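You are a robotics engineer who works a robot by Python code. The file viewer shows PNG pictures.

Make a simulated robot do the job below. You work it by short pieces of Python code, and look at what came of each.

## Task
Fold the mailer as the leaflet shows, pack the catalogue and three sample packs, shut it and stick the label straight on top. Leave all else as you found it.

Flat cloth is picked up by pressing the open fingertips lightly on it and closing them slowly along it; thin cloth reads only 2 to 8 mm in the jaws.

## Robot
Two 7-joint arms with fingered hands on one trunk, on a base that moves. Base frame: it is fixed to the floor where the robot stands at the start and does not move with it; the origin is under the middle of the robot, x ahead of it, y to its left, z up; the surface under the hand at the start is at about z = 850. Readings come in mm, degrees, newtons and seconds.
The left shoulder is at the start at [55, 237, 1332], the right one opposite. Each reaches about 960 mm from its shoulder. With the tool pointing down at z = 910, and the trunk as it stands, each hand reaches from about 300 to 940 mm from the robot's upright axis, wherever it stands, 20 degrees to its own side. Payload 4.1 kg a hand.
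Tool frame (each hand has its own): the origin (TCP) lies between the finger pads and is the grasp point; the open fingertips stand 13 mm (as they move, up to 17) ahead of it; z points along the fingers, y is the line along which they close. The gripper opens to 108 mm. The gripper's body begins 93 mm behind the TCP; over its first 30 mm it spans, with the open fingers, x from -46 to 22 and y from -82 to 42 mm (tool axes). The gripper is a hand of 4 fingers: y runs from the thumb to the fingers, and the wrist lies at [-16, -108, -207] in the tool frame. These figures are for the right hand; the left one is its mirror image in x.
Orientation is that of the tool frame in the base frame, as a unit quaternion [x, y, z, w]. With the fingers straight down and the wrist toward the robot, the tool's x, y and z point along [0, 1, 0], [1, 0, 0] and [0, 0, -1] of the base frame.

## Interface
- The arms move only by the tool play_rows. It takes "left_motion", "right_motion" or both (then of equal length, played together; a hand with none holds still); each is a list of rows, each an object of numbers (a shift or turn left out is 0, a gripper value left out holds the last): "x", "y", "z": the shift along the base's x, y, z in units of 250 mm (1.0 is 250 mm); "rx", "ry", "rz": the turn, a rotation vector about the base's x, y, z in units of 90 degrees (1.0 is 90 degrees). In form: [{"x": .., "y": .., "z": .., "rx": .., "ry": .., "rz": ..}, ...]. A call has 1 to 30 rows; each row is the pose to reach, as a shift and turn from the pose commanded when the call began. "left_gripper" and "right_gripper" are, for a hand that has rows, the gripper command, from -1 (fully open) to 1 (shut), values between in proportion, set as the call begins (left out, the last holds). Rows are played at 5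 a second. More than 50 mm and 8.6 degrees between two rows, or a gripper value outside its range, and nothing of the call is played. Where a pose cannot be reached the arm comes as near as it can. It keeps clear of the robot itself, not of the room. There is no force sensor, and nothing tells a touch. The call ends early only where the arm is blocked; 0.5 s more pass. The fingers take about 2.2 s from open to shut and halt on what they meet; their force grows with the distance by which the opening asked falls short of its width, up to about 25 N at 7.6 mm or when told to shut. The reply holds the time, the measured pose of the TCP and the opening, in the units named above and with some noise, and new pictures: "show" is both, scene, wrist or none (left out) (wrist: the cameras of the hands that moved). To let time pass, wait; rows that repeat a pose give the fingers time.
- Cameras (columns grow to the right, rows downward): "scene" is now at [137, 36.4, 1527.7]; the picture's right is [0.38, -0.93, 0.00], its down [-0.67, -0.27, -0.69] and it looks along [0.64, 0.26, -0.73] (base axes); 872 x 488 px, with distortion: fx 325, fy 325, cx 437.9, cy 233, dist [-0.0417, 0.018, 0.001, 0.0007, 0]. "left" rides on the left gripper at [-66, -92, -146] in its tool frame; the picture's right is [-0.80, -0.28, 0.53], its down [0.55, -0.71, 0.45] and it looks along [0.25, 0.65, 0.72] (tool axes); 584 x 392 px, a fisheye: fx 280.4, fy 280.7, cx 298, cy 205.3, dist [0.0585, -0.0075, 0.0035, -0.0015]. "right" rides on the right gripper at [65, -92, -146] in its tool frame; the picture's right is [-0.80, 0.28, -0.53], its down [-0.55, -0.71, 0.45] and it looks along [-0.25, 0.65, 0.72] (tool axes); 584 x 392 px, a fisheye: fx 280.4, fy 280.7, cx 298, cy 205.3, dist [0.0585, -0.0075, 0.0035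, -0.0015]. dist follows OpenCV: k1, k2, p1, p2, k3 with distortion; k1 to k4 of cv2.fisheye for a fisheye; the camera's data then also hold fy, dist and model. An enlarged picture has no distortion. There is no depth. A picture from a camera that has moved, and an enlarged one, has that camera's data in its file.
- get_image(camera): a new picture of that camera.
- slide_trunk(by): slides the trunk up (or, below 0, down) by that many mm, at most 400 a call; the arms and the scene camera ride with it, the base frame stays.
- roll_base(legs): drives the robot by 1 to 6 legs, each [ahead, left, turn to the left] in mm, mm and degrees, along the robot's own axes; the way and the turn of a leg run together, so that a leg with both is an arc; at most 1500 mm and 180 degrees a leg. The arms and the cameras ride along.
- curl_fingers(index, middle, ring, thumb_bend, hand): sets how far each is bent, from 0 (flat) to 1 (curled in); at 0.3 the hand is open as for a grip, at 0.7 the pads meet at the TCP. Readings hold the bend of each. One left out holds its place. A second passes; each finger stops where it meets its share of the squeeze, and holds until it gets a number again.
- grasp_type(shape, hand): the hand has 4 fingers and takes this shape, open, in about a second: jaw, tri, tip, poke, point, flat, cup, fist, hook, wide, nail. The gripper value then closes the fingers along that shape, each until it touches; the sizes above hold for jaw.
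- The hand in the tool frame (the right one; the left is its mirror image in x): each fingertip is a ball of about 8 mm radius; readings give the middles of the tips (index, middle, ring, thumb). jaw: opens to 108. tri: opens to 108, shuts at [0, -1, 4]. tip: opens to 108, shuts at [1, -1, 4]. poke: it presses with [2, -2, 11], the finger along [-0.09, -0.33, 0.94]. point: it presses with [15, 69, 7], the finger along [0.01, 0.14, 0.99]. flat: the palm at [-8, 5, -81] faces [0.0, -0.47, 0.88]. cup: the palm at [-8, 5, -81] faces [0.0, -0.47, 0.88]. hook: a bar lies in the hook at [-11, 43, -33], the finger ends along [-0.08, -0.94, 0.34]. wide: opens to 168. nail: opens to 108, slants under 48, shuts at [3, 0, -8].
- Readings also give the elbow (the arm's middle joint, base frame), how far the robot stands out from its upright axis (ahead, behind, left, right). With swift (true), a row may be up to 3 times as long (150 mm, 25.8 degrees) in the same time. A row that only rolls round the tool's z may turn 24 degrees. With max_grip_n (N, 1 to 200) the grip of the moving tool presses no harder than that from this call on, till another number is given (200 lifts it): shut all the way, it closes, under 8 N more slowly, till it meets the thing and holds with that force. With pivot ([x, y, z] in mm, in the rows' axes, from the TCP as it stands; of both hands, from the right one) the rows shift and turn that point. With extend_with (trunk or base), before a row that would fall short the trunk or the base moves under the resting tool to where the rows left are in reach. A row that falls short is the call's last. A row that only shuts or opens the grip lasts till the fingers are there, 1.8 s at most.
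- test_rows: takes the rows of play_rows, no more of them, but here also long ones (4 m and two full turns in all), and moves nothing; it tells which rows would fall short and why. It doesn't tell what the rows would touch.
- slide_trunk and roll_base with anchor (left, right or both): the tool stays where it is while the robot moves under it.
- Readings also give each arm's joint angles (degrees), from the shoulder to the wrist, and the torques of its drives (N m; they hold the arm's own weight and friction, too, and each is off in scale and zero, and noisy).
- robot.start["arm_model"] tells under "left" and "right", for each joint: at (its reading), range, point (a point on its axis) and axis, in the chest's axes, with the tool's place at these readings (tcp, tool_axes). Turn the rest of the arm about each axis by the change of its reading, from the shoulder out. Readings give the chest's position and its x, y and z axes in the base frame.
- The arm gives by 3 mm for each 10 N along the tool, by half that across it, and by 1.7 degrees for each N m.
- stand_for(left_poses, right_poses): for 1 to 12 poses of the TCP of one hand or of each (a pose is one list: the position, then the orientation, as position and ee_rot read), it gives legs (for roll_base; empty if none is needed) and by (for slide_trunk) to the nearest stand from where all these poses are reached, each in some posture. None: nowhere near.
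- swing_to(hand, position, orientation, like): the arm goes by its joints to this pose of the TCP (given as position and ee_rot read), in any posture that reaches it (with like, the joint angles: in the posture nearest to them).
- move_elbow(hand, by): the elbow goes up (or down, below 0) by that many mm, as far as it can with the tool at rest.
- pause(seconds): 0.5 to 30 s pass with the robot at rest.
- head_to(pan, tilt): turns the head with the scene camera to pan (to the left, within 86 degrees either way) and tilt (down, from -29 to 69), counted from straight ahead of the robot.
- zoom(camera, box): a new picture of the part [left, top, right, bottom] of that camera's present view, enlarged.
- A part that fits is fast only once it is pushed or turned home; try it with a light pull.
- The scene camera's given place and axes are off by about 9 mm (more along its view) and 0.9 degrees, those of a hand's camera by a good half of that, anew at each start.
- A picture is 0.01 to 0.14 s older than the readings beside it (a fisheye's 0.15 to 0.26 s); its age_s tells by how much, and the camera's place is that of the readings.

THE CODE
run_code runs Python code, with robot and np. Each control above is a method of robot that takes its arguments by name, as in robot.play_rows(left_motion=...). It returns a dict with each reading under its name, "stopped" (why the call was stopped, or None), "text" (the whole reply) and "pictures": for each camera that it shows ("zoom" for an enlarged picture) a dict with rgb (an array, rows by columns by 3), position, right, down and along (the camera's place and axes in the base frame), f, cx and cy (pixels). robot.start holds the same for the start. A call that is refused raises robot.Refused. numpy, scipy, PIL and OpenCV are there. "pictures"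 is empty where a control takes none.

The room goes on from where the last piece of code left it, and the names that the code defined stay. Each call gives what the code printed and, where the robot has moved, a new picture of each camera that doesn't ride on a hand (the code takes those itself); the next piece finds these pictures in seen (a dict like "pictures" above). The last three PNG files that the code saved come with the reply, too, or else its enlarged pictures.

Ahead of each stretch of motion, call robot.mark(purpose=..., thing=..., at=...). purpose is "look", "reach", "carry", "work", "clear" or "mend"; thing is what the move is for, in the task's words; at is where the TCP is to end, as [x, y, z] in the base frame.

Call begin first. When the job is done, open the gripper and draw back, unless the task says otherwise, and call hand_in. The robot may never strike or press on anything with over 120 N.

Request:
begin()

```text
The code runs in /workdir/runs/start0.
t: 0.0
left_position: [363.2, 428.9, 981.9]
left_ee_rot: [0.707, 0.707, -0.001, 0.001]
left_gripper_width: 107.7
left_shape: jaw
left_bend: [0.3, 0.3, 0.3, 0.3]
left_fingertips: [[-9.4, 61.0, 3.6], [9.1, 60.6, 3.8], [28.2, 62.6, -0.4], [6.9, -61.1, 2.6]]
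left_joint angles: [-44.5, 103.7, -12.0, 137.7, -7.0, -34.7, 101.7]
left_joint torques: [4.07, 10.73, 8.35, 2.22, -1.12, -0.21, -0.19]
left_elbow: [55.0, 616.9, 1402.1]
right_position: [560.6, 33.1, 1069.0]
right_ee_rot: [0.708, 0.707, -0.001, 0.0]
right_gripper_width: 107.5
right_shape: jaw
right_bend: [0.3, 0.3, 0.3, 0.3]
right_fingertips: [[8.4, 60.5, 3.4], [-10.2, 62.5, 4.0], [-28.3, 61.5, 0.4], [-7.3, -61.2, 2.4]]
right_joint angles: [79.4, 32.0, -70.0, 106.6, -132.1, 91.1, -92.0]
right_joint torques: [33.73, 6.98, 16.13, -0.04, 0.26, -0.29, 0.21]
right_elbow: [466.1, -315.5, 1307.8]
trunk travel left (down, up): [-833.0, 107.0]
robot x, y, heading: [-4.6, 1.4, 0.1]
stands out: [643.0, 289.0, 692.0, 372.0]
chest position: [3.8, 2.5, 1326.7]
chest axes: [[1.0, 0.0, -0.003], [0.0, 1.0, -0.0018], [0.003, 0.0018, 1.0]]
head pan, tilt: [22.1, 46.4]
at 0 s; pictures: scene
```

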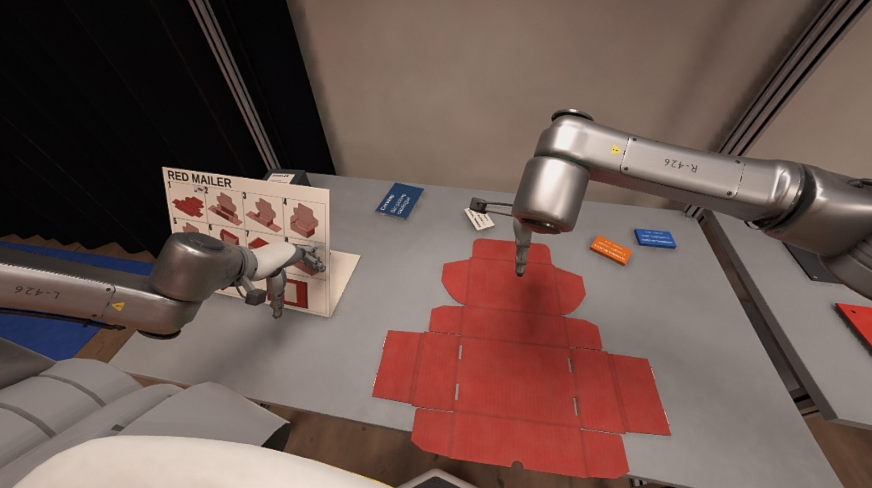

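```python
print(robot.start.keys())
import json
print(json.dumps(robot.start['arm_model'], default=lambda o: np.array(o).tolist()))
p=robot.start['pictures']['scene']; print({k:v for k,v in p.items() if k!='rgb'})
r=robot.zoom(camera='scene', box=[150,150,370,330])
print(r['text'])
r=robot.zoom(camera='scene', box=[360,160,700,300])
r=robot.zoom(camera='scene', box=[350,220,700,488])
```

```text
dict_keys(['stopped', 'text', 't', 'left_position', 'left_ee_rot', 'left_gripper_width', 'left_shape', 'left_bend', 'left_fingertips', 'left_joint angles', 'left_joint torques', 'left_elbow', 'right_position', 'right_ee_rot', 'right_gripper_width', 'right_shape', 'right_bend', 'right_fingertips', 'right_joint angles', 'right_joint torques', 'right_elbow', 'trunk travel left (down, up)', 'robot x, y, heading', 'stands out', 'chest position', 'chest axes', 'head pan, tilt', 'pictures', 'arm_model'])
{"left": {"at": [-44.54, 103.66, -11.97, 137.7, -6.95, -34.73, 101.74], "range": [[-66.0, 170.0], [-23.0, 147.0], [-147.0, 147.0], [2.0, 144.0], [-164.0, 164.0], [-115.0, 115.0], [-172.0, 172.0]], "point": [[66.0, 163.2, 0.8], [50.7, 234.9, 6.9], [45.7, 345.9, 36.1], [51.4, 612.3, 79.2], [106.3, 579.5, -10.6], [248.1, 441.4, -134.9], [281.4, 441.5, -178.7]], "axis": [[0.0009, -0.9548, -0.2973], [0.7148, 0.2085, -0.6675], [0.0439, -0.966, -0.2547], [-0.831, 0.1062, -0.546], [-0.4057, 0.5558, 0.7256], [-0.7789, 0.2052, -0.5927], [-0.6059, -0.0022, 0.7955]], "slides": [false, false, false, false, false, false, false], "tcp": [357.4, 425.8, -341.3], "tool_axes": [[0.0001, 1.0, 0.0028], [1.0, -0.0001, 0.0051], [0.0051, 0.0028, -1.0]]}, "right": {"at": [79.42, 32.01, -70.04, 106.55, -132.12, 91.07, -91.97], "range": [[-66.0, 170.0], [-23.0, 147.0], [-147.0, 147.0], [2.0, 144.0], [-164.0, 164.0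], [-115.0, 115.0], [-172.0, 172.0]], "point": [[66.0, -168.1, 0.2], [87.3, -236.5, 17.1], [196.5, -270.6, 6.6], [460.7, -320.0, -17.6], [493.8, -214.8, -16.2], [445.5, 11.8, -47.1], [478.9, 11.9, -90.9]], "axis": [[-0.0009, -0.9559, 0.2938], [-0.1808, -0.2888, -0.9402], [0.9506, -0.2967, -0.0917], [0.0837, -0.0394, 0.9957], [0.0158, 0.9992, 0.0382], [-0.7952, 0.0357, -0.6053], [0.6058, 0.0022, -0.7956]], "slides": [false, false, false, false, false, false, false], "tcp": [554.8, 28.5, -253.5], "tool_axes": [[-0.0002, 1.0, 0.0026], [1.0, 0.0002, 0.0049], [0.0049, 0.0026, -1.0]]}}
{'position': array([ 137. ,   36.4, 1527.7]), 'right': array([ 3.767e-01, -9.263e-01,  6.000e-04]), 'down': array([-0.6732, -0.2742, -0.6867]), 'along': array([ 0.6363,  0.2583, -0.7269]), 'f': 325.0, 'cx': 437.9, 'cy': 233.0, 'fy': 325.0, 'dist': array([-0.0417,  0.018 ,  0.001 ,  0.0007,  0.    ]), 'model': 'radial', 'age_s': 0.018}
2.64 times; it has an f, cx and cy of its own
at 0 s; pictures: 002_zoom.png, 003_zoom.png, 004_zoom.png
```

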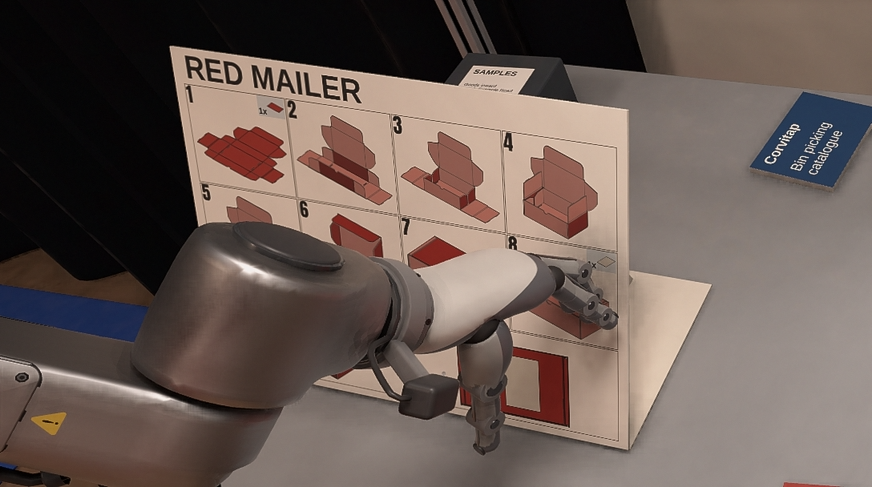

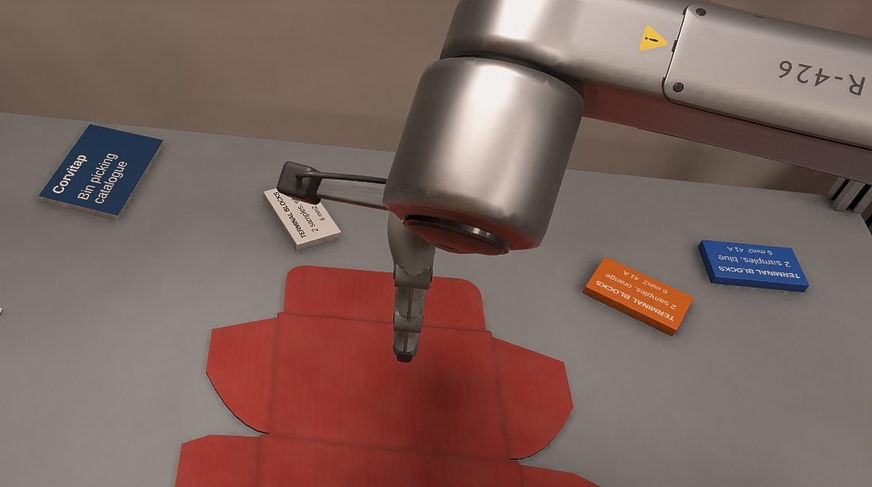

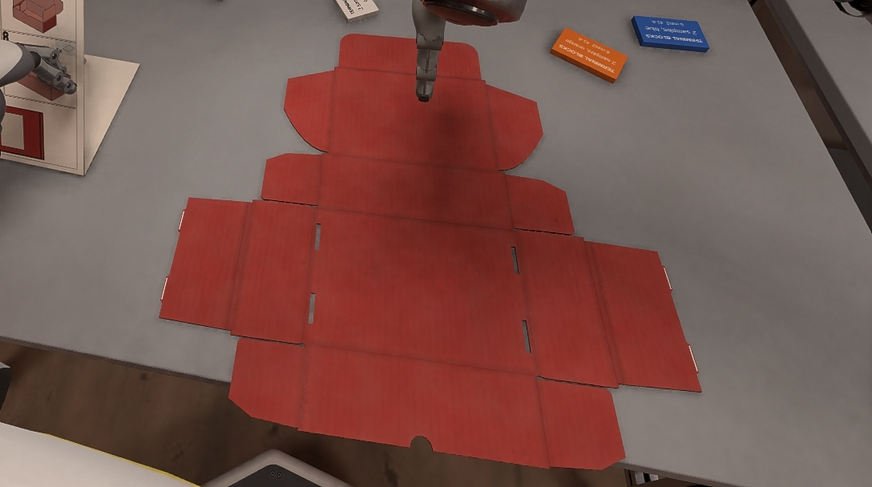

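```python
from PIL import Image
def save(p,name,scale=1):
    im=Image.fromarray(p['rgb'])
    if scale!=1: im=im.resize((int(im.width*scale),int(im.height*scale)),Image.LANCZOS)
    im.save(name)
r=robot.get_image(camera='left'); L0=r['pictures']['left']; save(L0,'l0.png',2)
r=robot.get_image(camera='right'); R0=r['pictures']['right']; save(R0,'r0.png',2)
r=robot.zoom(camera='scene', box=[160,178,335,255]); save(r['pictures']['zoom'],'z.png',1.5)
```

```text
at 0 s; pictures: l0.png, r0.png, z.png
```

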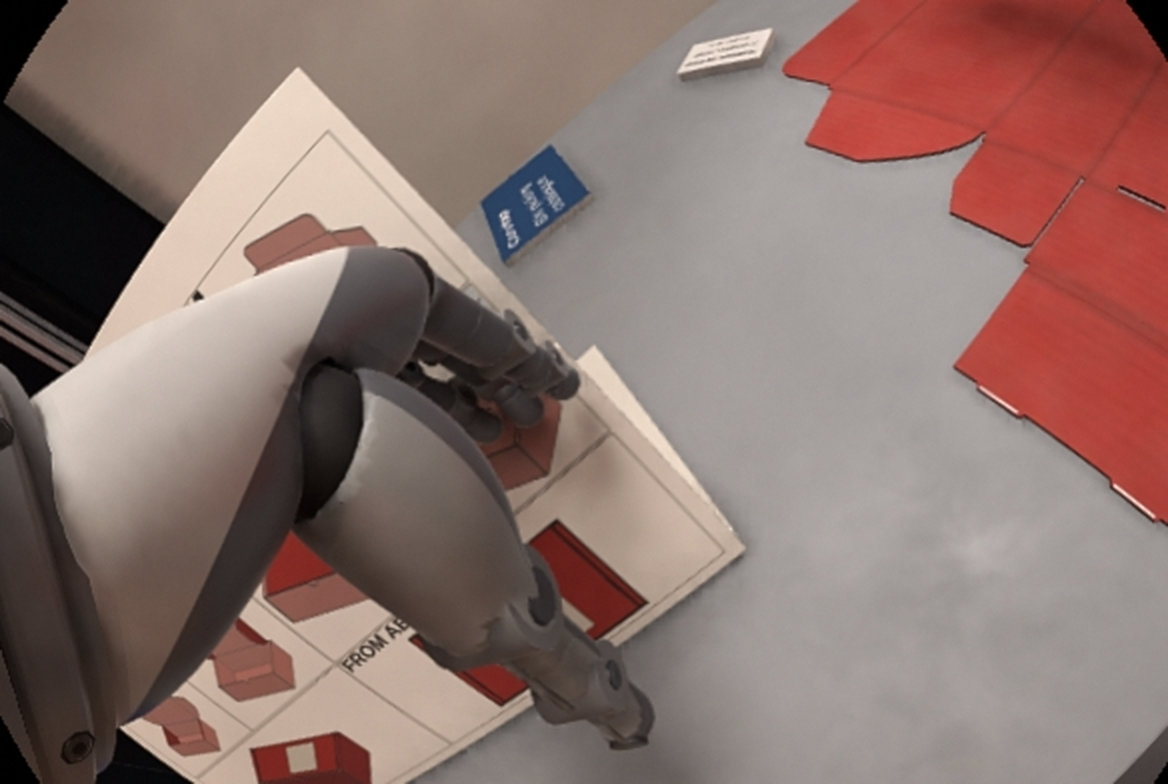

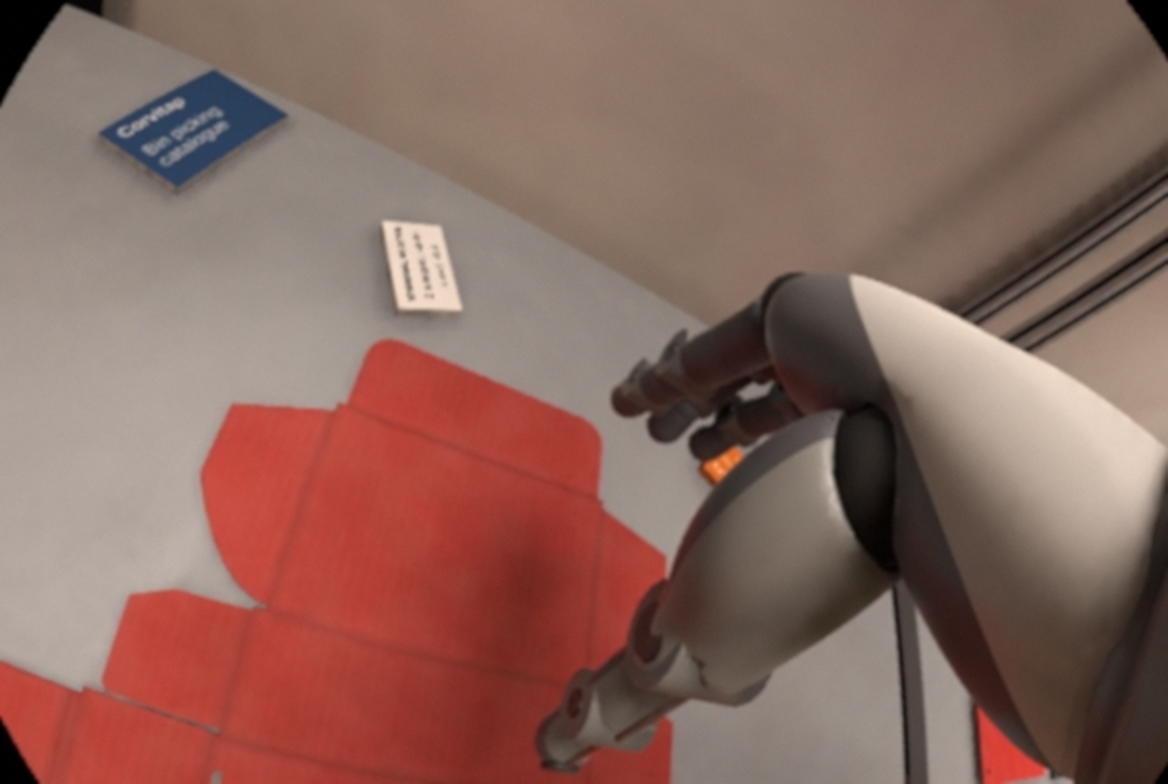

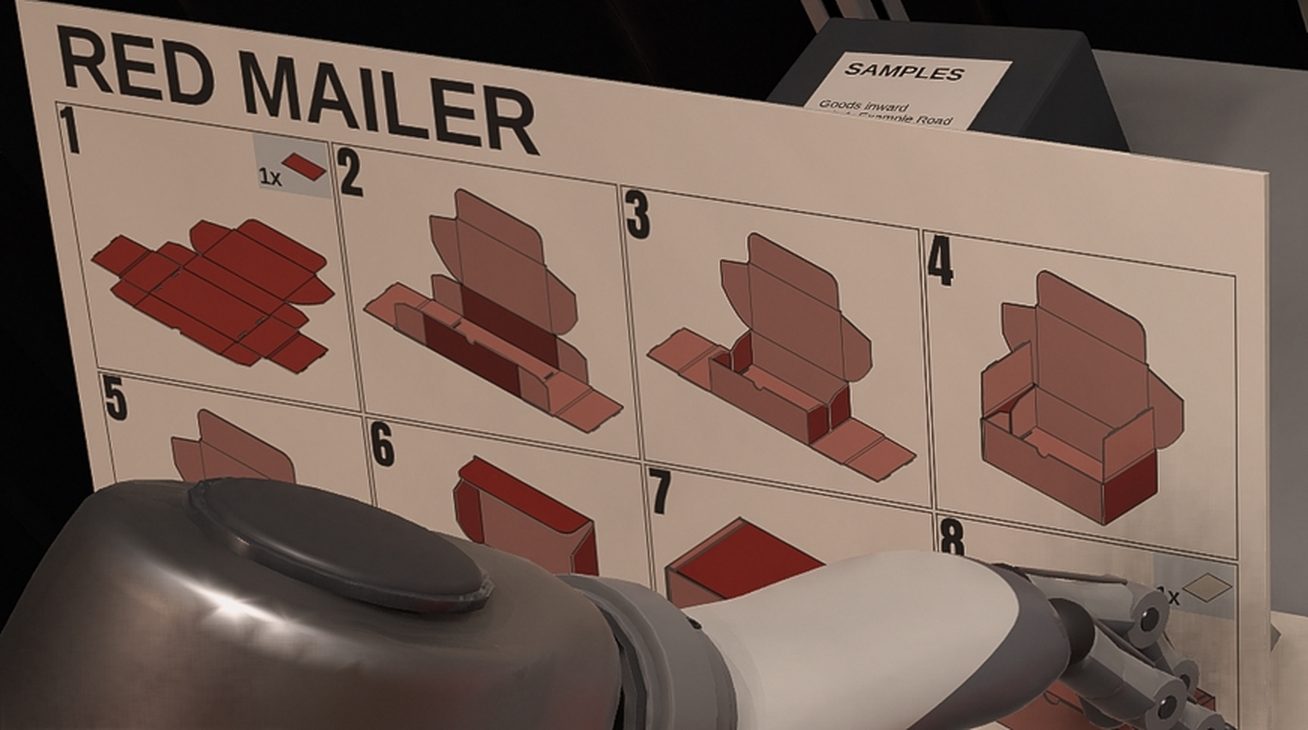

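```python
import cv2
from scipy.spatial.transform import Rotation as Rot
def ray(p,u,v):
    K=np.array([[p['f'],0,p['cx']],[0,p.get('fy',p['f']),p['cy']],[0,0,1.]])
    pt=np.array([[[u,v]]],float)
    m=p.get('model')
    if m=='radial': xy=cv2.undistortPoints(pt,K,np.array(p['dist']))[0,0]
    elif m is not None and 'fish' in m: xy=cv2.fisheye.undistortPoints(pt,K,np.array(p['dist']))[0,0]
    else: xy=np.array([(u-p['cx'])/p['f'],(v-p['cy'])/p.get('fy',p['f'])])
    d=xy[0]*np.array(p['right'])+xy[1]*np.array(p['down'])+np.array(p['along'])
    return np.array(p['position'],float),d/np.linalg.norm(d)
def onz(p,u,v,z=850):
    o,d=ray(p,u,v); return o+d*(z-o[2])/d[2]
def proj(p,P):
    P=np.atleast_2d(np.array(P,float))-np.array(p['position'])
    C=np.stack([P@np.array(p['right']),P@np.array(p['down']),P@np.array(p['along'])],1)
    K=np.array([[p['f'],0,p['cx']],[0,p.get('fy',p['f']),p['cy']],[0,0,1.]])
    m=p.get('model')
    if m=='radial': return cv2.projectPoints(C,np.zeros(3),np.zeros(3),K,np.array(p['dist']))[0][:,0]
    if m is not None and 'fish' in m: return cv2.fisheye.projectPoints(C[None],np.zeros(3),np.zeros(3),K,np.array(p['dist']))[0][0]
    return np.stack([K[0,0]*C[:,0]/C[:,2]+K[0,2],K[1,1]*C[:,1]/C[:,2]+K[1,2]],1)
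def tri(obs):
    A=np.zeros((3,3));b=np.zeros(3);rs=[]
    for p,u,v in obs:
        o,d=ray(p,u,v);M=np.eye(3)-np.outer(d,d);A+=M;b+=M@o;rs.append((o,M))
    X=np.linalg.solve(A,b); return X,[float(np.linalg.norm(M@(X-o))) for o,M in rs]
def ortho(p,x0,x1,y0,y1,z=850,s=2.0):
    # top view: up = +x, left = +y
    H=int((x1-x0)*s);W=int((y1-y0)*s)
    xs=x1-np.arange(H)/s; ys=y1-np.arange(W)/s
    X,Y=np.meshgrid(xs,ys,indexing='ij')
    P=np.stack([X.ravel(),Y.ravel(),np.full(X.size,z)],1)
    uv=proj(p,P).reshape(H,W,2).astype(np.float32)
    return cv2.remap(p['rgb'],uv[...,0],uv[...,1],cv2.INTER_CUBIC)
def grid(im,x0,x1,y0,y1,s=2.0,step=50):
    im=im.copy()
    for x in np.arange(np.ceil(x0/step)*step,x1,step):
        r=int(round((x1-x)*s)); cv2.line(im,(0,r),(12,r),(255,255,0),1); cv2.putText(im,str(int(x)),(14,r+4),0,0.4,(255,255,0),1)
        for y in np.arange(np.ceil(y0/step)*step,y1,step):
            c=int(round((y1-y)*s)); cv2.drawMarker(im,(c,r),(255,255,0),cv2.MARKER_CROSS,5,1)
    for y in np.arange(np.ceil(y0/step)*step,y1,step):
        c=int(round((y1-y)*s)); cv2.putText(im,str(int(y)),(c-12,12),0,0.4,(255,255,0),1)
    return im
print(L0.get('model'),R0.get('model'))
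S0=robot.start['pictures']['scene']
Z0=robot.zoom(camera='scene', box=[350,220,700,488])['pictures']['zoom']
print({k:v for k,v in Z0.items() if k!='rgb'})
Image.fromarray(grid(ortho(S0,150,950,-600,800,s=1),150,950,-600,800,s=1,step=100)).save('o1.png')
Image.fromarray(grid(ortho(Z0,200,750,-320,300),200,750,-320,300)).save('o2.png')
```

```text
fisheye fisheye
{'position': array([ 137. ,   36.4, 1527.7]), 'right': array([ 3.767e-01, -9.263e-01,  6.000e-04]), 'down': array([-0.6732, -0.2742, -0.6867]), 'along': array([ 0.6363,  0.2583, -0.7269]), 'f': 579.0, 'cx': 277.7, 'cy': 23.9, 'age_s': 0.018}
at 0 s; pictures: o1.png, o2.png
```

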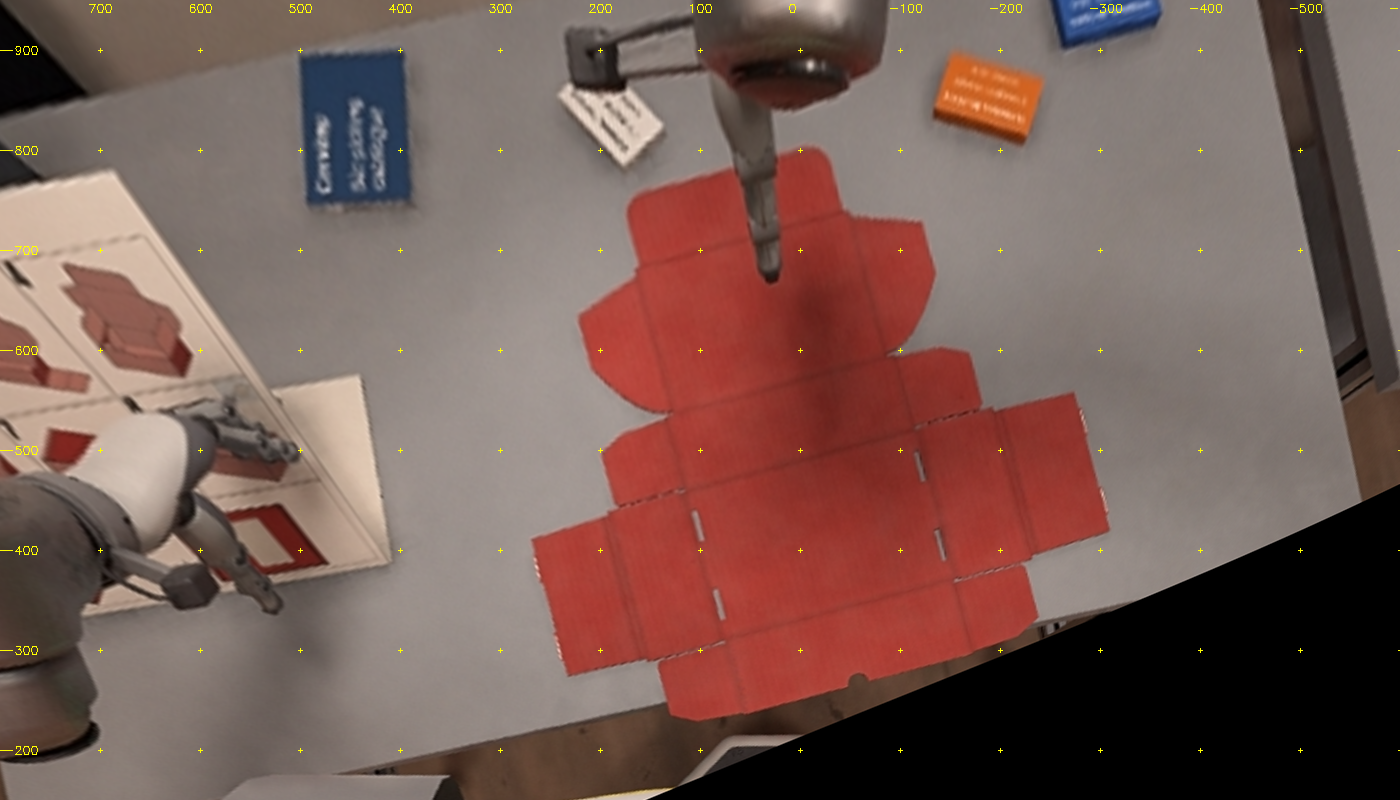

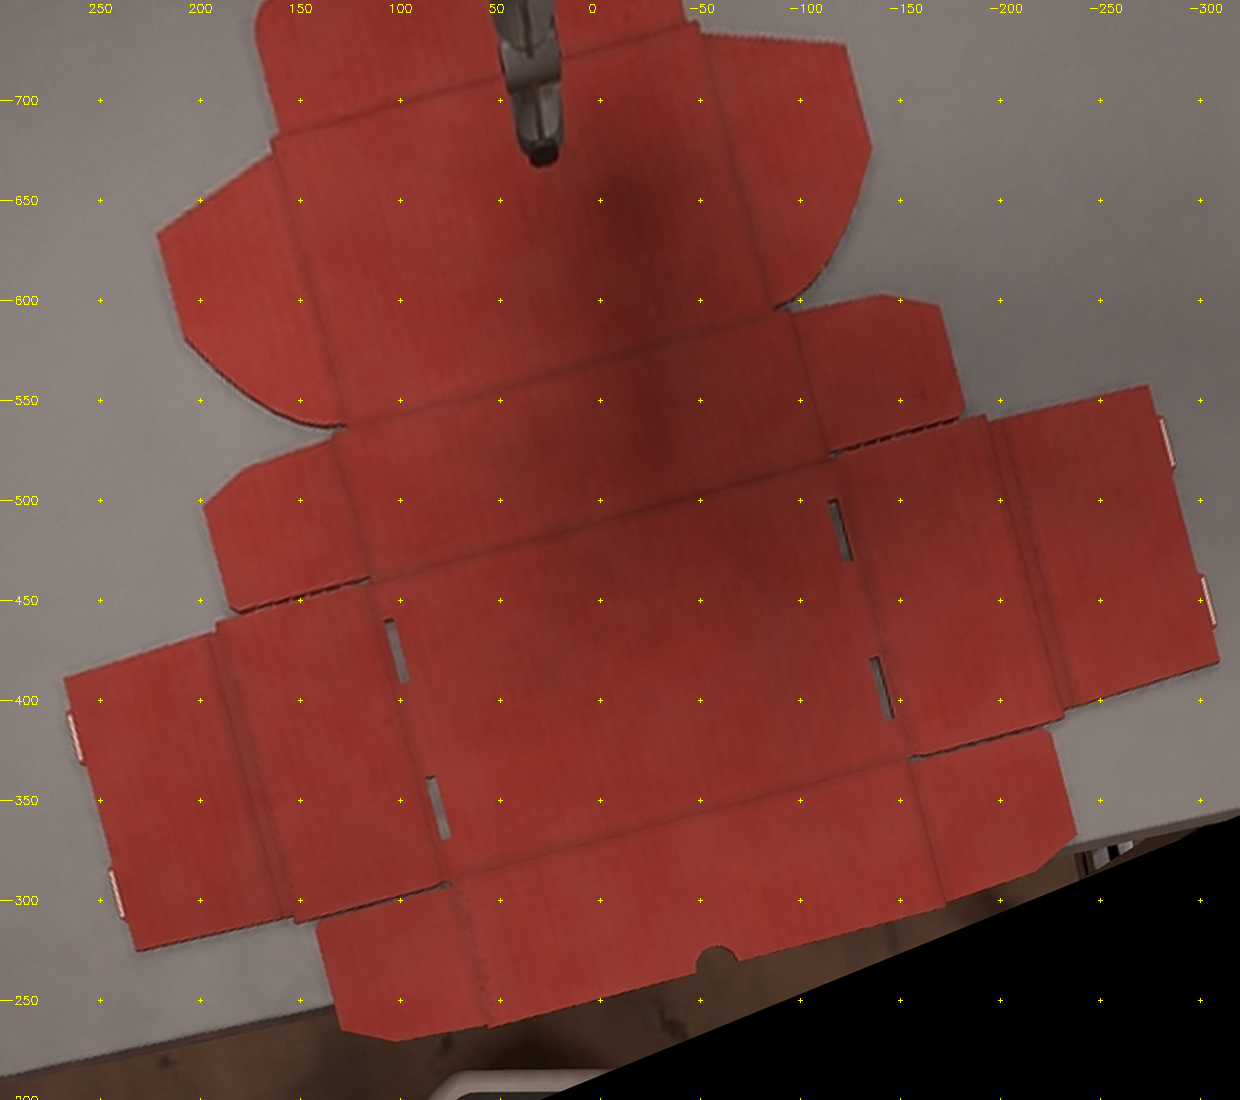

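```python
r=robot.zoom(camera='scene', box=[365,295,485,420]); ZA=r['pictures']['zoom']; save(ZA,'a.png',1.4)
r=robot.zoom(camera='scene', box=[550,310,690,488]); ZB=r['pictures']['zoom']; save(ZB,'b.png',1.4)
r=robot.zoom(camera='left', box=[380,0,584,280]); ZC=r['pictures']['zoom']; save(ZC,'c.png',2)
print(r['text'])
```

```text
0.82 times; it has an f, cx and cy of its own
at 0 s; pictures: a.png, b.png, c.png
```

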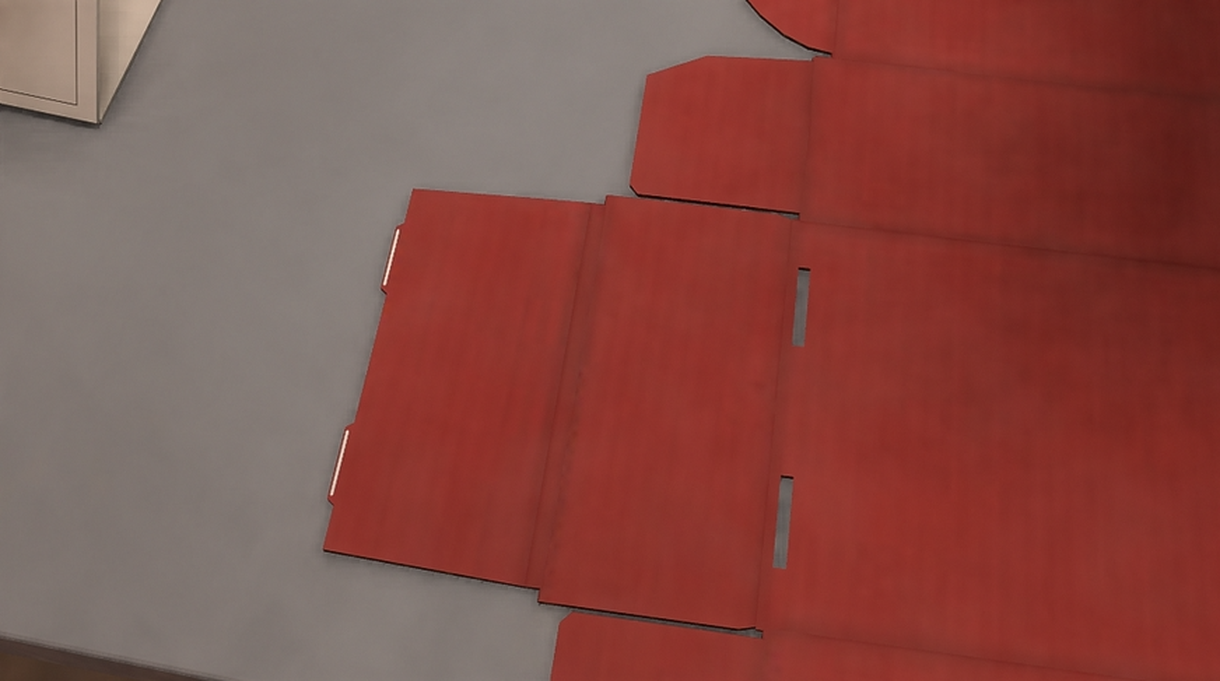

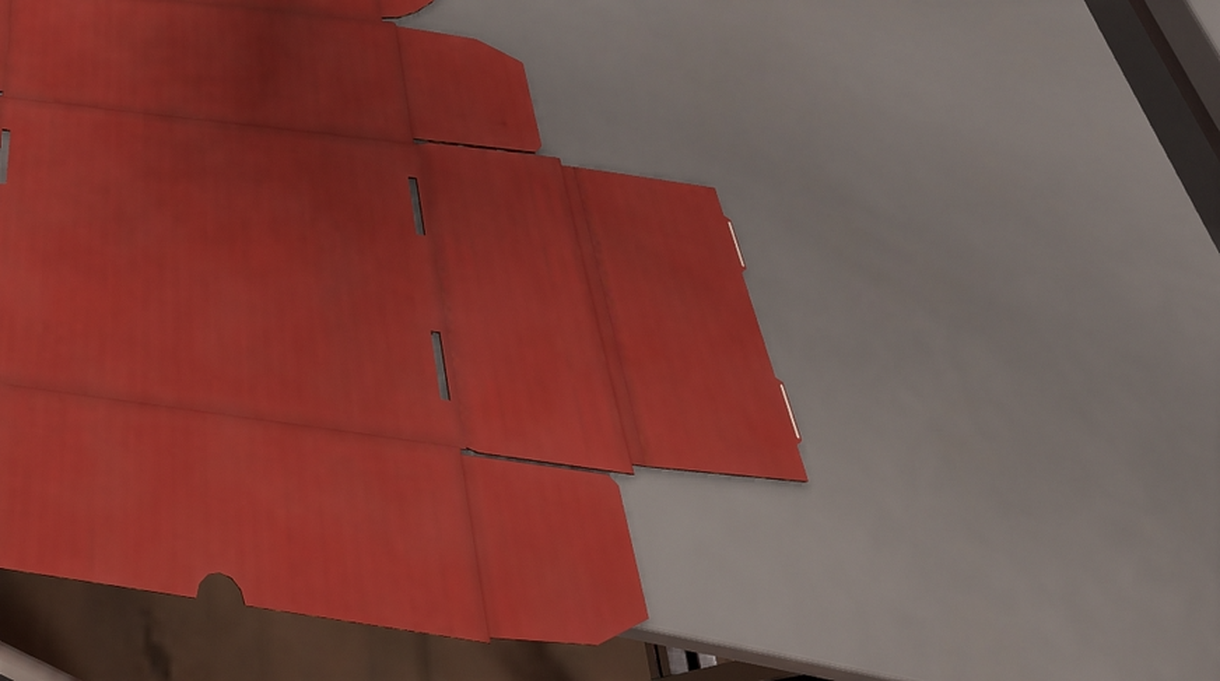

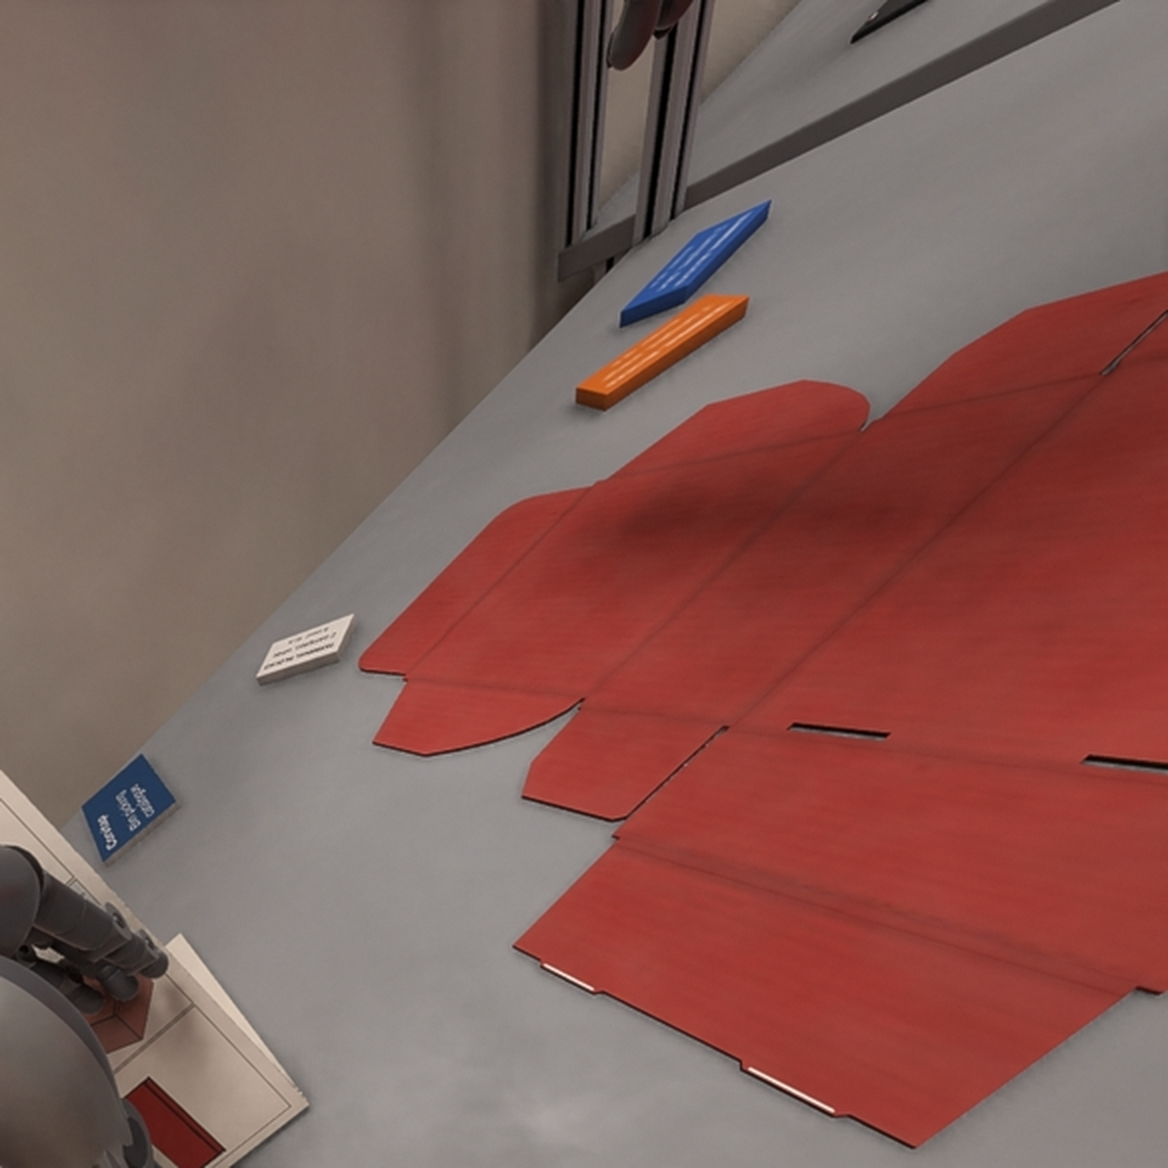

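```python
r=robot.zoom(camera='scene', box=[230,230,340,325]); ZA=r['pictures']['zoom']; save(ZA,'a.png',1.4)
r=robot.zoom(camera='left', box=[190,110,350,250]); ZB=r['pictures']['zoom']; save(ZB,'b.png',1.4);print(r['text'])
r=robot.zoom(camera='left', box=[230,260,370,390]); ZC=r['pictures']['zoom']; save(ZC,'c.png',1.4)
print(r['text'])
print(r.keys())
```

```text
3.42 times; it has an f, cx and cy of its own
3.59 times; it has an f, cx and cy of its own
dict_keys(['stopped', 'text', '3.59 times; it has an f, cx and cy of its own', 'pictures'])
at 0 s; pictures: a.png, b.png, c.png
```

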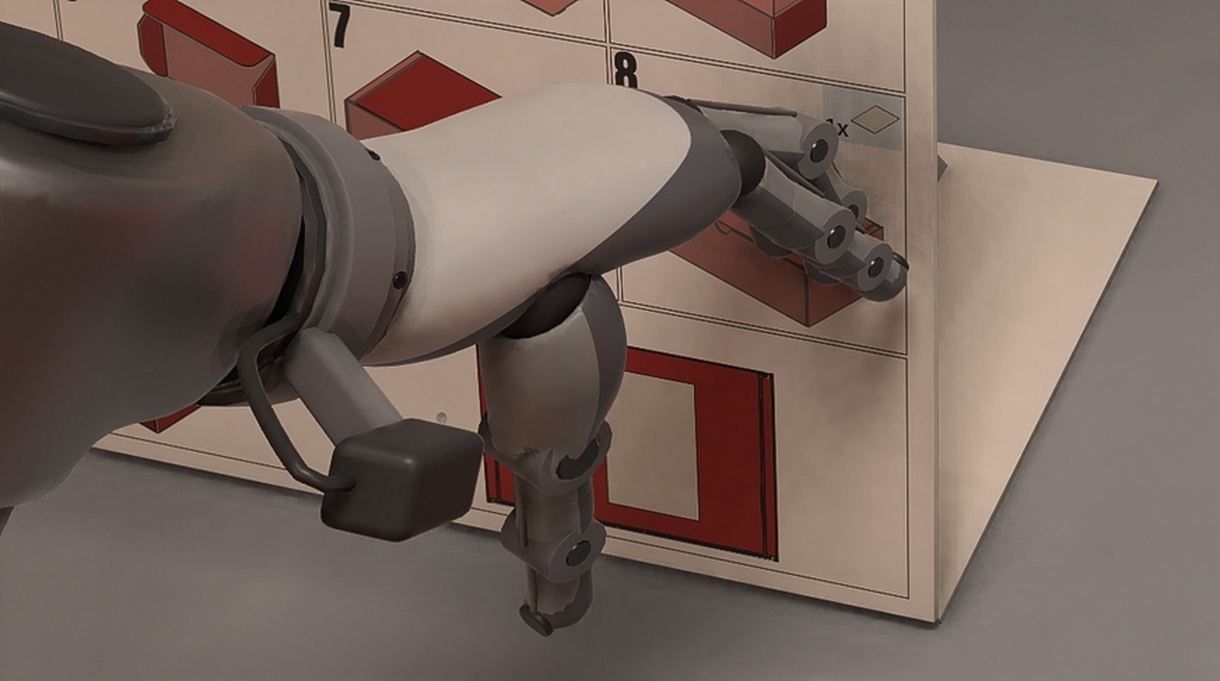

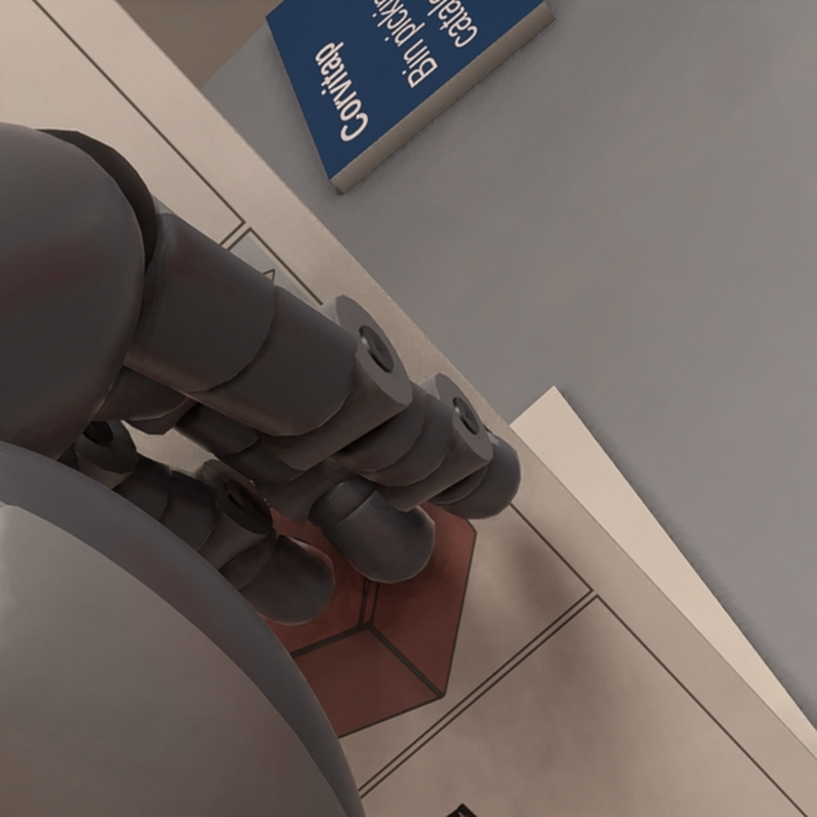

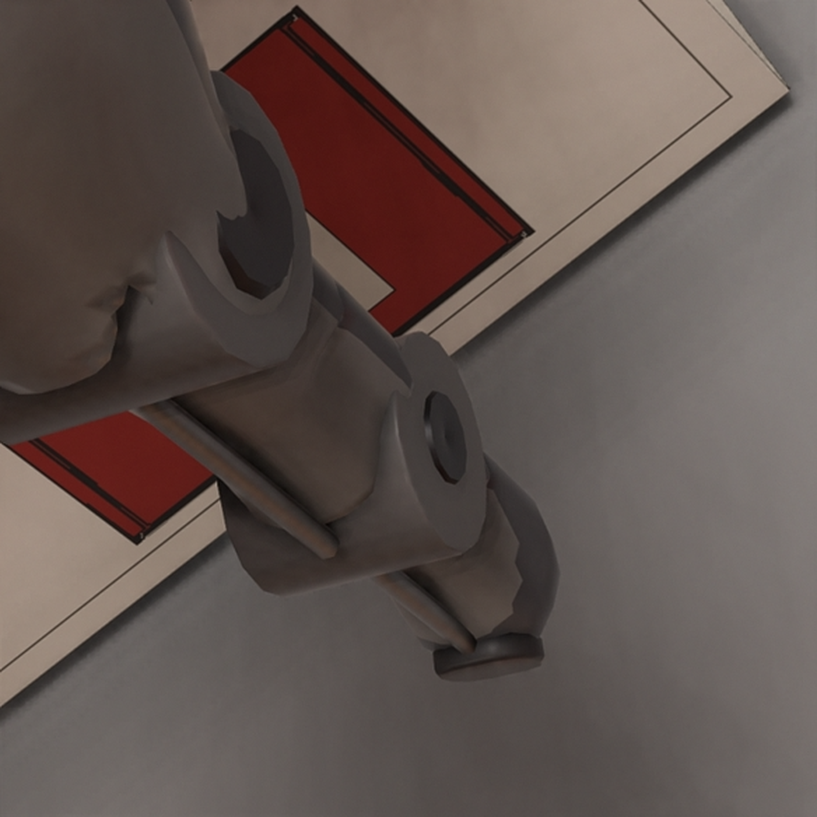

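```python
class Fr:
    def __init__(s,x,y,h,z=850): s.o=np.array([x,y,z],float); s.h=h; s.R=Rot.from_euler('z',h,degrees=True).as_matrix()
    def P(s,*p): 
        p=np.array(p[0] if len(p)==1 else p,float); return s.o+p@s.R.T
    def inv(s,P): return (np.array(P,float)-s.o)@s.R
B=Fr(415.3,-21.9,14.7)
def orthoF(p,F,u0,u1,v0,v1,w=0,s=2.0,step=20):
    H=int((u1-u0)*s);W=int((v1-v0)*s)
    U,V=np.meshgrid(u1-np.arange(H)/s,v1-np.arange(W)/s,indexing='ij')
    P=F.P(np.stack([U.ravel(),V.ravel(),np.full(U.size,w)],1))
    uv=proj(p,P).reshape(H,W,2).astype(np.float32)
    im=cv2.remap(p['rgb'],uv[...,0],uv[...,1],cv2.INTER_CUBIC)
    return grid(im,u0,u1,v0,v1,s,step) if step else im
Z1=robot.zoom(camera='scene', box=[360,225,690,488])['pictures']['zoom']
Image.fromarray(orthoF(Z1,B,-180,400,-320,320,w=2)).save('o2.png')
AM=robot.start['arm_model']
def fk(hand,q):
    m=AM[hand]; R=np.eye(3); t=np.zeros(3); pts=[];axs=[]
    for i in range(7):
        a=np.array(m['axis'][i]);a/=np.linalg.norm(a); p=np.array(m['point'][i])
        pts.append(R@p+t); axs.append(R@a)
        Ri=Rot.from_rotvec(a*np.radians(q[i]-m['at'][i])).as_matrix()
        t=R@(p-Ri@p)+t; R=R@Ri
    return R@np.array(m['tcp'])+t, R@np.array(m['tool_axes']).T, np.array(pts), np.array(axs)
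for h in('left','right'):
    p,R,pts,axs=fk(h,AM[h]['at']); print(h,np.round((pts-p)@R,1), np.round(axs@R,2))
    p,R,pts,axs=fk(h,[0]*7); print(np.round(p),np.round(pts),np.round(axs,2))
print(tri([(L0,149,34),(S0,330,189)]))
print(tri([(L0,372,274),(S0,330,317)]))
```

```text
left [[-261.7 -289.6 -344.3]
 [-190.  -304.9 -350.3]
 [ -78.9 -309.8 -379.2]
 [ 187.6 -303.9 -421.5]
 [ 154.6 -249.4 -331.6]
 [  16.2 -108.2 -206.9]
 [  16.1  -75.2 -162.9]] [[-0.96 -0.    0.29]
 [ 0.21  0.71  0.67]
 [-0.97  0.04  0.25]
 [ 0.1  -0.83  0.54]
 [ 0.56 -0.4  -0.73]
 [ 0.2  -0.78  0.59]
 [-0.   -0.6  -0.8 ]]
[  31.  287. -943.] [[  66.  163.    1.]
 [  66.  237.    1.]
 [  66.  237. -114.]
 [  99.  237. -382.]
 [  68.  238. -488.]
 [  68.  303. -712.]
 [  68.  303. -767.]] [[ 0.   -0.95 -0.3 ]
 [ 1.   -0.    0.  ]
 [-0.   -0.    1.  ]
 [-0.   -1.   -0.  ]
 [-0.   -0.    1.  ]
 [-0.   -1.   -0.  ]
 [-0.   -0.    1.  ]]
right [[-195.8 -487.6 -256.6]
 [-264.2 -466.2 -273.6]
 [-298.4 -357.1 -262.6]
 [-347.9  -93.  -237.3]
 [-242.7  -59.9 -238.2]
 [ -16.1 -108.3 -207. ]
 [ -16.2  -75.1 -163. ]] [[-0.96  0.   -0.3 ]
 [-0.29 -0.19  0.94]
 [-0.3   0.95  0.1 ]
 [-0.04  0.09 -1.  ]
 [ 1.    0.02 -0.04]
 [ 0.03 -0.8   0.6 ]
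 [ 0.    0.6   0.8 ]]
[  31. -289. -944.] [[  66. -168.    0.]
 [  66. -242.    0.]
 [  66. -242. -115.]
 [  99. -241. -383.]
 [  67. -241. -488.]
 [  68. -306. -713.]
 [  68. -306. -768.]] [[-0.   -0.96  0.29]
 [-1.    0.   -0.  ]
 [ 0.    0.   -1.  ]
 [-0.   -1.   -0.  ]
 [ 0.    0.   -1.  ]
 [-0.   -1.   -0.  ]
 [ 0.    0.   -1.  ]]
(array([ 526.07643972,  428.4388882 , 1118.8417926 ]), [1.1164096960809387, 1.116409696081124])
(array([388.25818006, 411.68707827, 842.31650543]), [2.299239623297396, 2.2992396232972214])
at 0 s; pictures: o2.png
```

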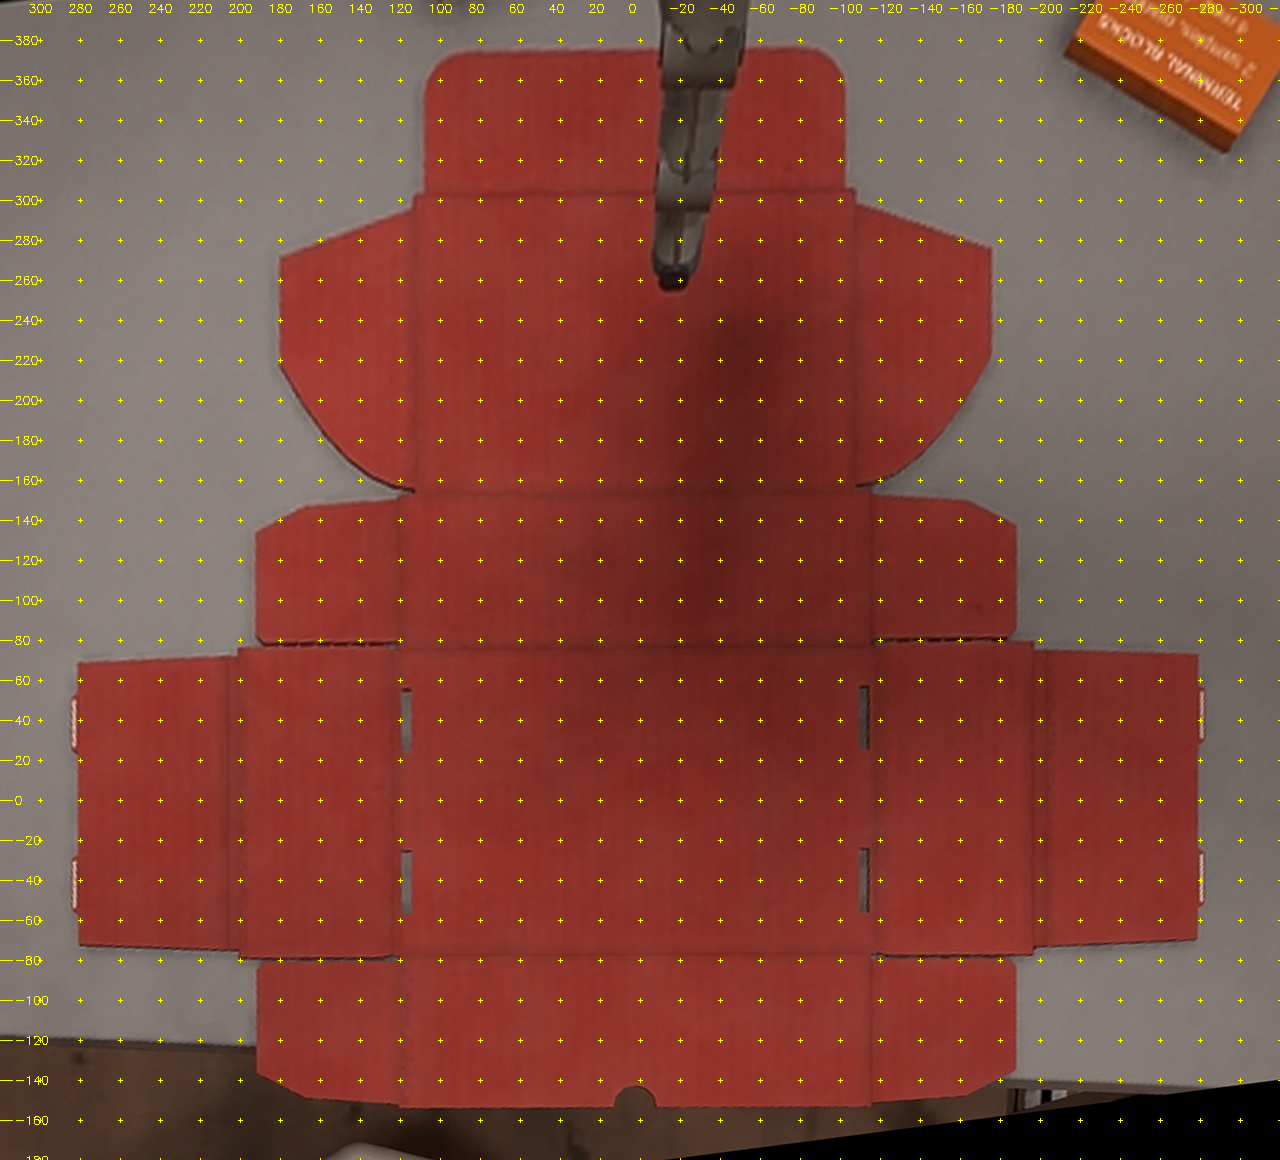

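```python
from scipy.spatial.transform import Slerp
from scipy.interpolate import PchipInterpolator
LOG=[]
ST=dict(robot.start)
CMD={}
def meas(h,r=None):
    r=r or ST
    return np.array(r[h+'_position'],float),Rot.from_quat(r[h+'_ee_rot']).as_matrix()
def upd(r,resync=False):
    for k,v in r.items():
        if k!='pictures': ST[k]=v
    if resync:
        for h in('left','right'): CMD[h]=meas(h)
    return r
upd(robot.start,True)
def tips(h,r=None):
    r=r or ST; p,R=meas(h,r); return p+np.array(r[h+'_fingertips'])@R.T
R00=np.array([[0,1,0],[1,0,0],[0,0,-1.]]).T
def ori(yaw=0,pitch=0,roll=0,F=None):
    F=F or B
    return F.R@Rot.from_euler('ZXY',[yaw,roll,-pitch],degrees=True).as_matrix()@R00
def pose(pt,yaw=0,pitch=0,roll=0,at=(0,0,0),F=None):
    F=F or B; R=ori(yaw,pitch,roll,F); return (F.P(pt)-R@np.array(at,float),R)
def drive(x,y,h):
    x0,y0,h0=ST['robot x, y, heading']; th=np.radians(h-h0)
    d=Rot.from_euler('z',-(np.radians(h0)+th/2)).apply([x-x0,y-y0,0])/np.sinc(th/2/np.pi)
    return [float(d[0]),float(d[1]),float(h-h0)]
leg=drive(-107,-159,14.7); print(leg)
robot.mark(purpose='reach',thing='mailer',at=[446,20,1069])
r=upd(robot.roll_base(legs=[leg]),True); print(r['text'])
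S1=r['pictures']['scene']; ST1=dict(ST)
```

```text
[-122.53719739912958, -146.27080145163006, 14.6]
t: 2.2
left_position: [139.6, 346.4, 980.1]
left_ee_rot: [0.611, 0.792, -0.001, 0.0]
left_gripper_width: 107.7
left_shape: jaw
left_bend: [0.3, 0.3, 0.3, 0.3]
left_fingertips: [[-9.4, 61.0, 3.6], [9.1, 60.6, 3.8], [28.2, 62.6, -0.4], [6.9, -61.1, 2.6]]
left_joint angles: [-44.6, 103.7, -11.8, 137.6, -6.9, -34.6, 101.8]
left_joint torques: [4.39, 11.24, 7.97, 1.86, -1.0, -0.14, -0.22]
left_elbow: [-204.8, 448.1, 1403.0]
right_position: [431.5, 13.0, 1069.6]
right_ee_rot: [0.611, 0.792, -0.001, 0.0]
right_gripper_width: 107.5
right_shape: jaw
right_bend: [0.3, 0.3, 0.3, 0.3]
right_fingertips: [[8.4, 60.5, 3.4], [-10.2, 62.5, 4.0], [-28.3, 61.5, 0.4], [-7.3, -61.2, 2.4]]
right_joint angles: [79.4, 32.0, -70.0, 106.4, -132.0, 91.0, -92.1]
right_joint torques: [33.57, 6.56, 15.51, -0.09, 0.26, -0.3, 0.21]
right_elbow: [426.0, -352.1, 1308.9]
trunk travel left (down, up): [-833.0, 107.0]
robot x, y, heading: [-101.1, -157.8, 14.9]
stands out: [643.0, 289.0, 691.0, 373.0]
chest position: [-99.6, -157.9, 1326.1]
chest axes: [[0.9672, 0.2538, -0.0027], [-0.2538, 0.9672, -0.0014], [0.0022, 0.0021, 1.0]]
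head pan, tilt: [22.1, 46.4]
at 2 s; pictures: scene
```

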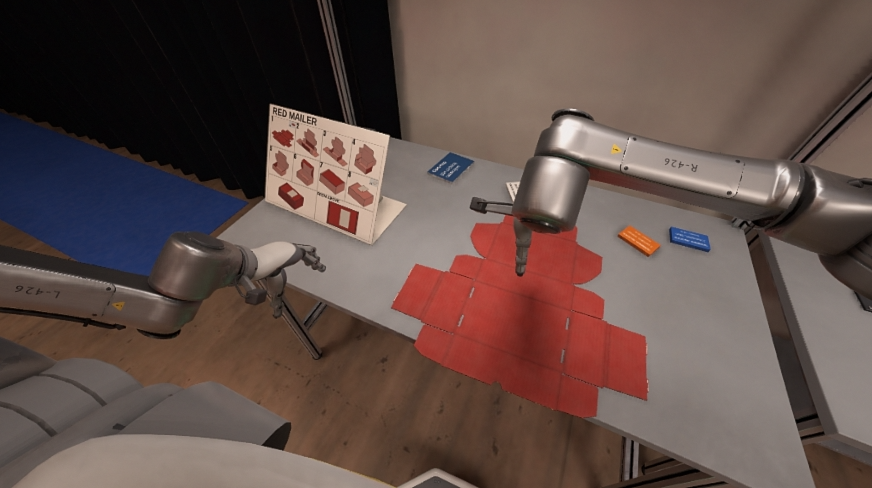

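```python
r=robot.zoom(camera='scene', box=[260,100,395,245]); ZL=r['pictures']['zoom']; save(ZL,'a.png',1.6); print(r['text'])
r=robot.zoom(camera='scene', box=[262,150,385,240]); ZL2=r['pictures']['zoom']; save(ZL2,'b.png',1.8); print(r['text'])
L1=robot.get_image(camera='left')['pictures']['left']; R1=robot.get_image(camera='right')['pictures']['right']
save(L1,'l0.png',2)
```

```text
3.30 times; it has an f, cx and cy of its own
5.34 times; it has an f, cx and cy of its own
at 2 s; pictures: a.png, b.png, l0.png
```

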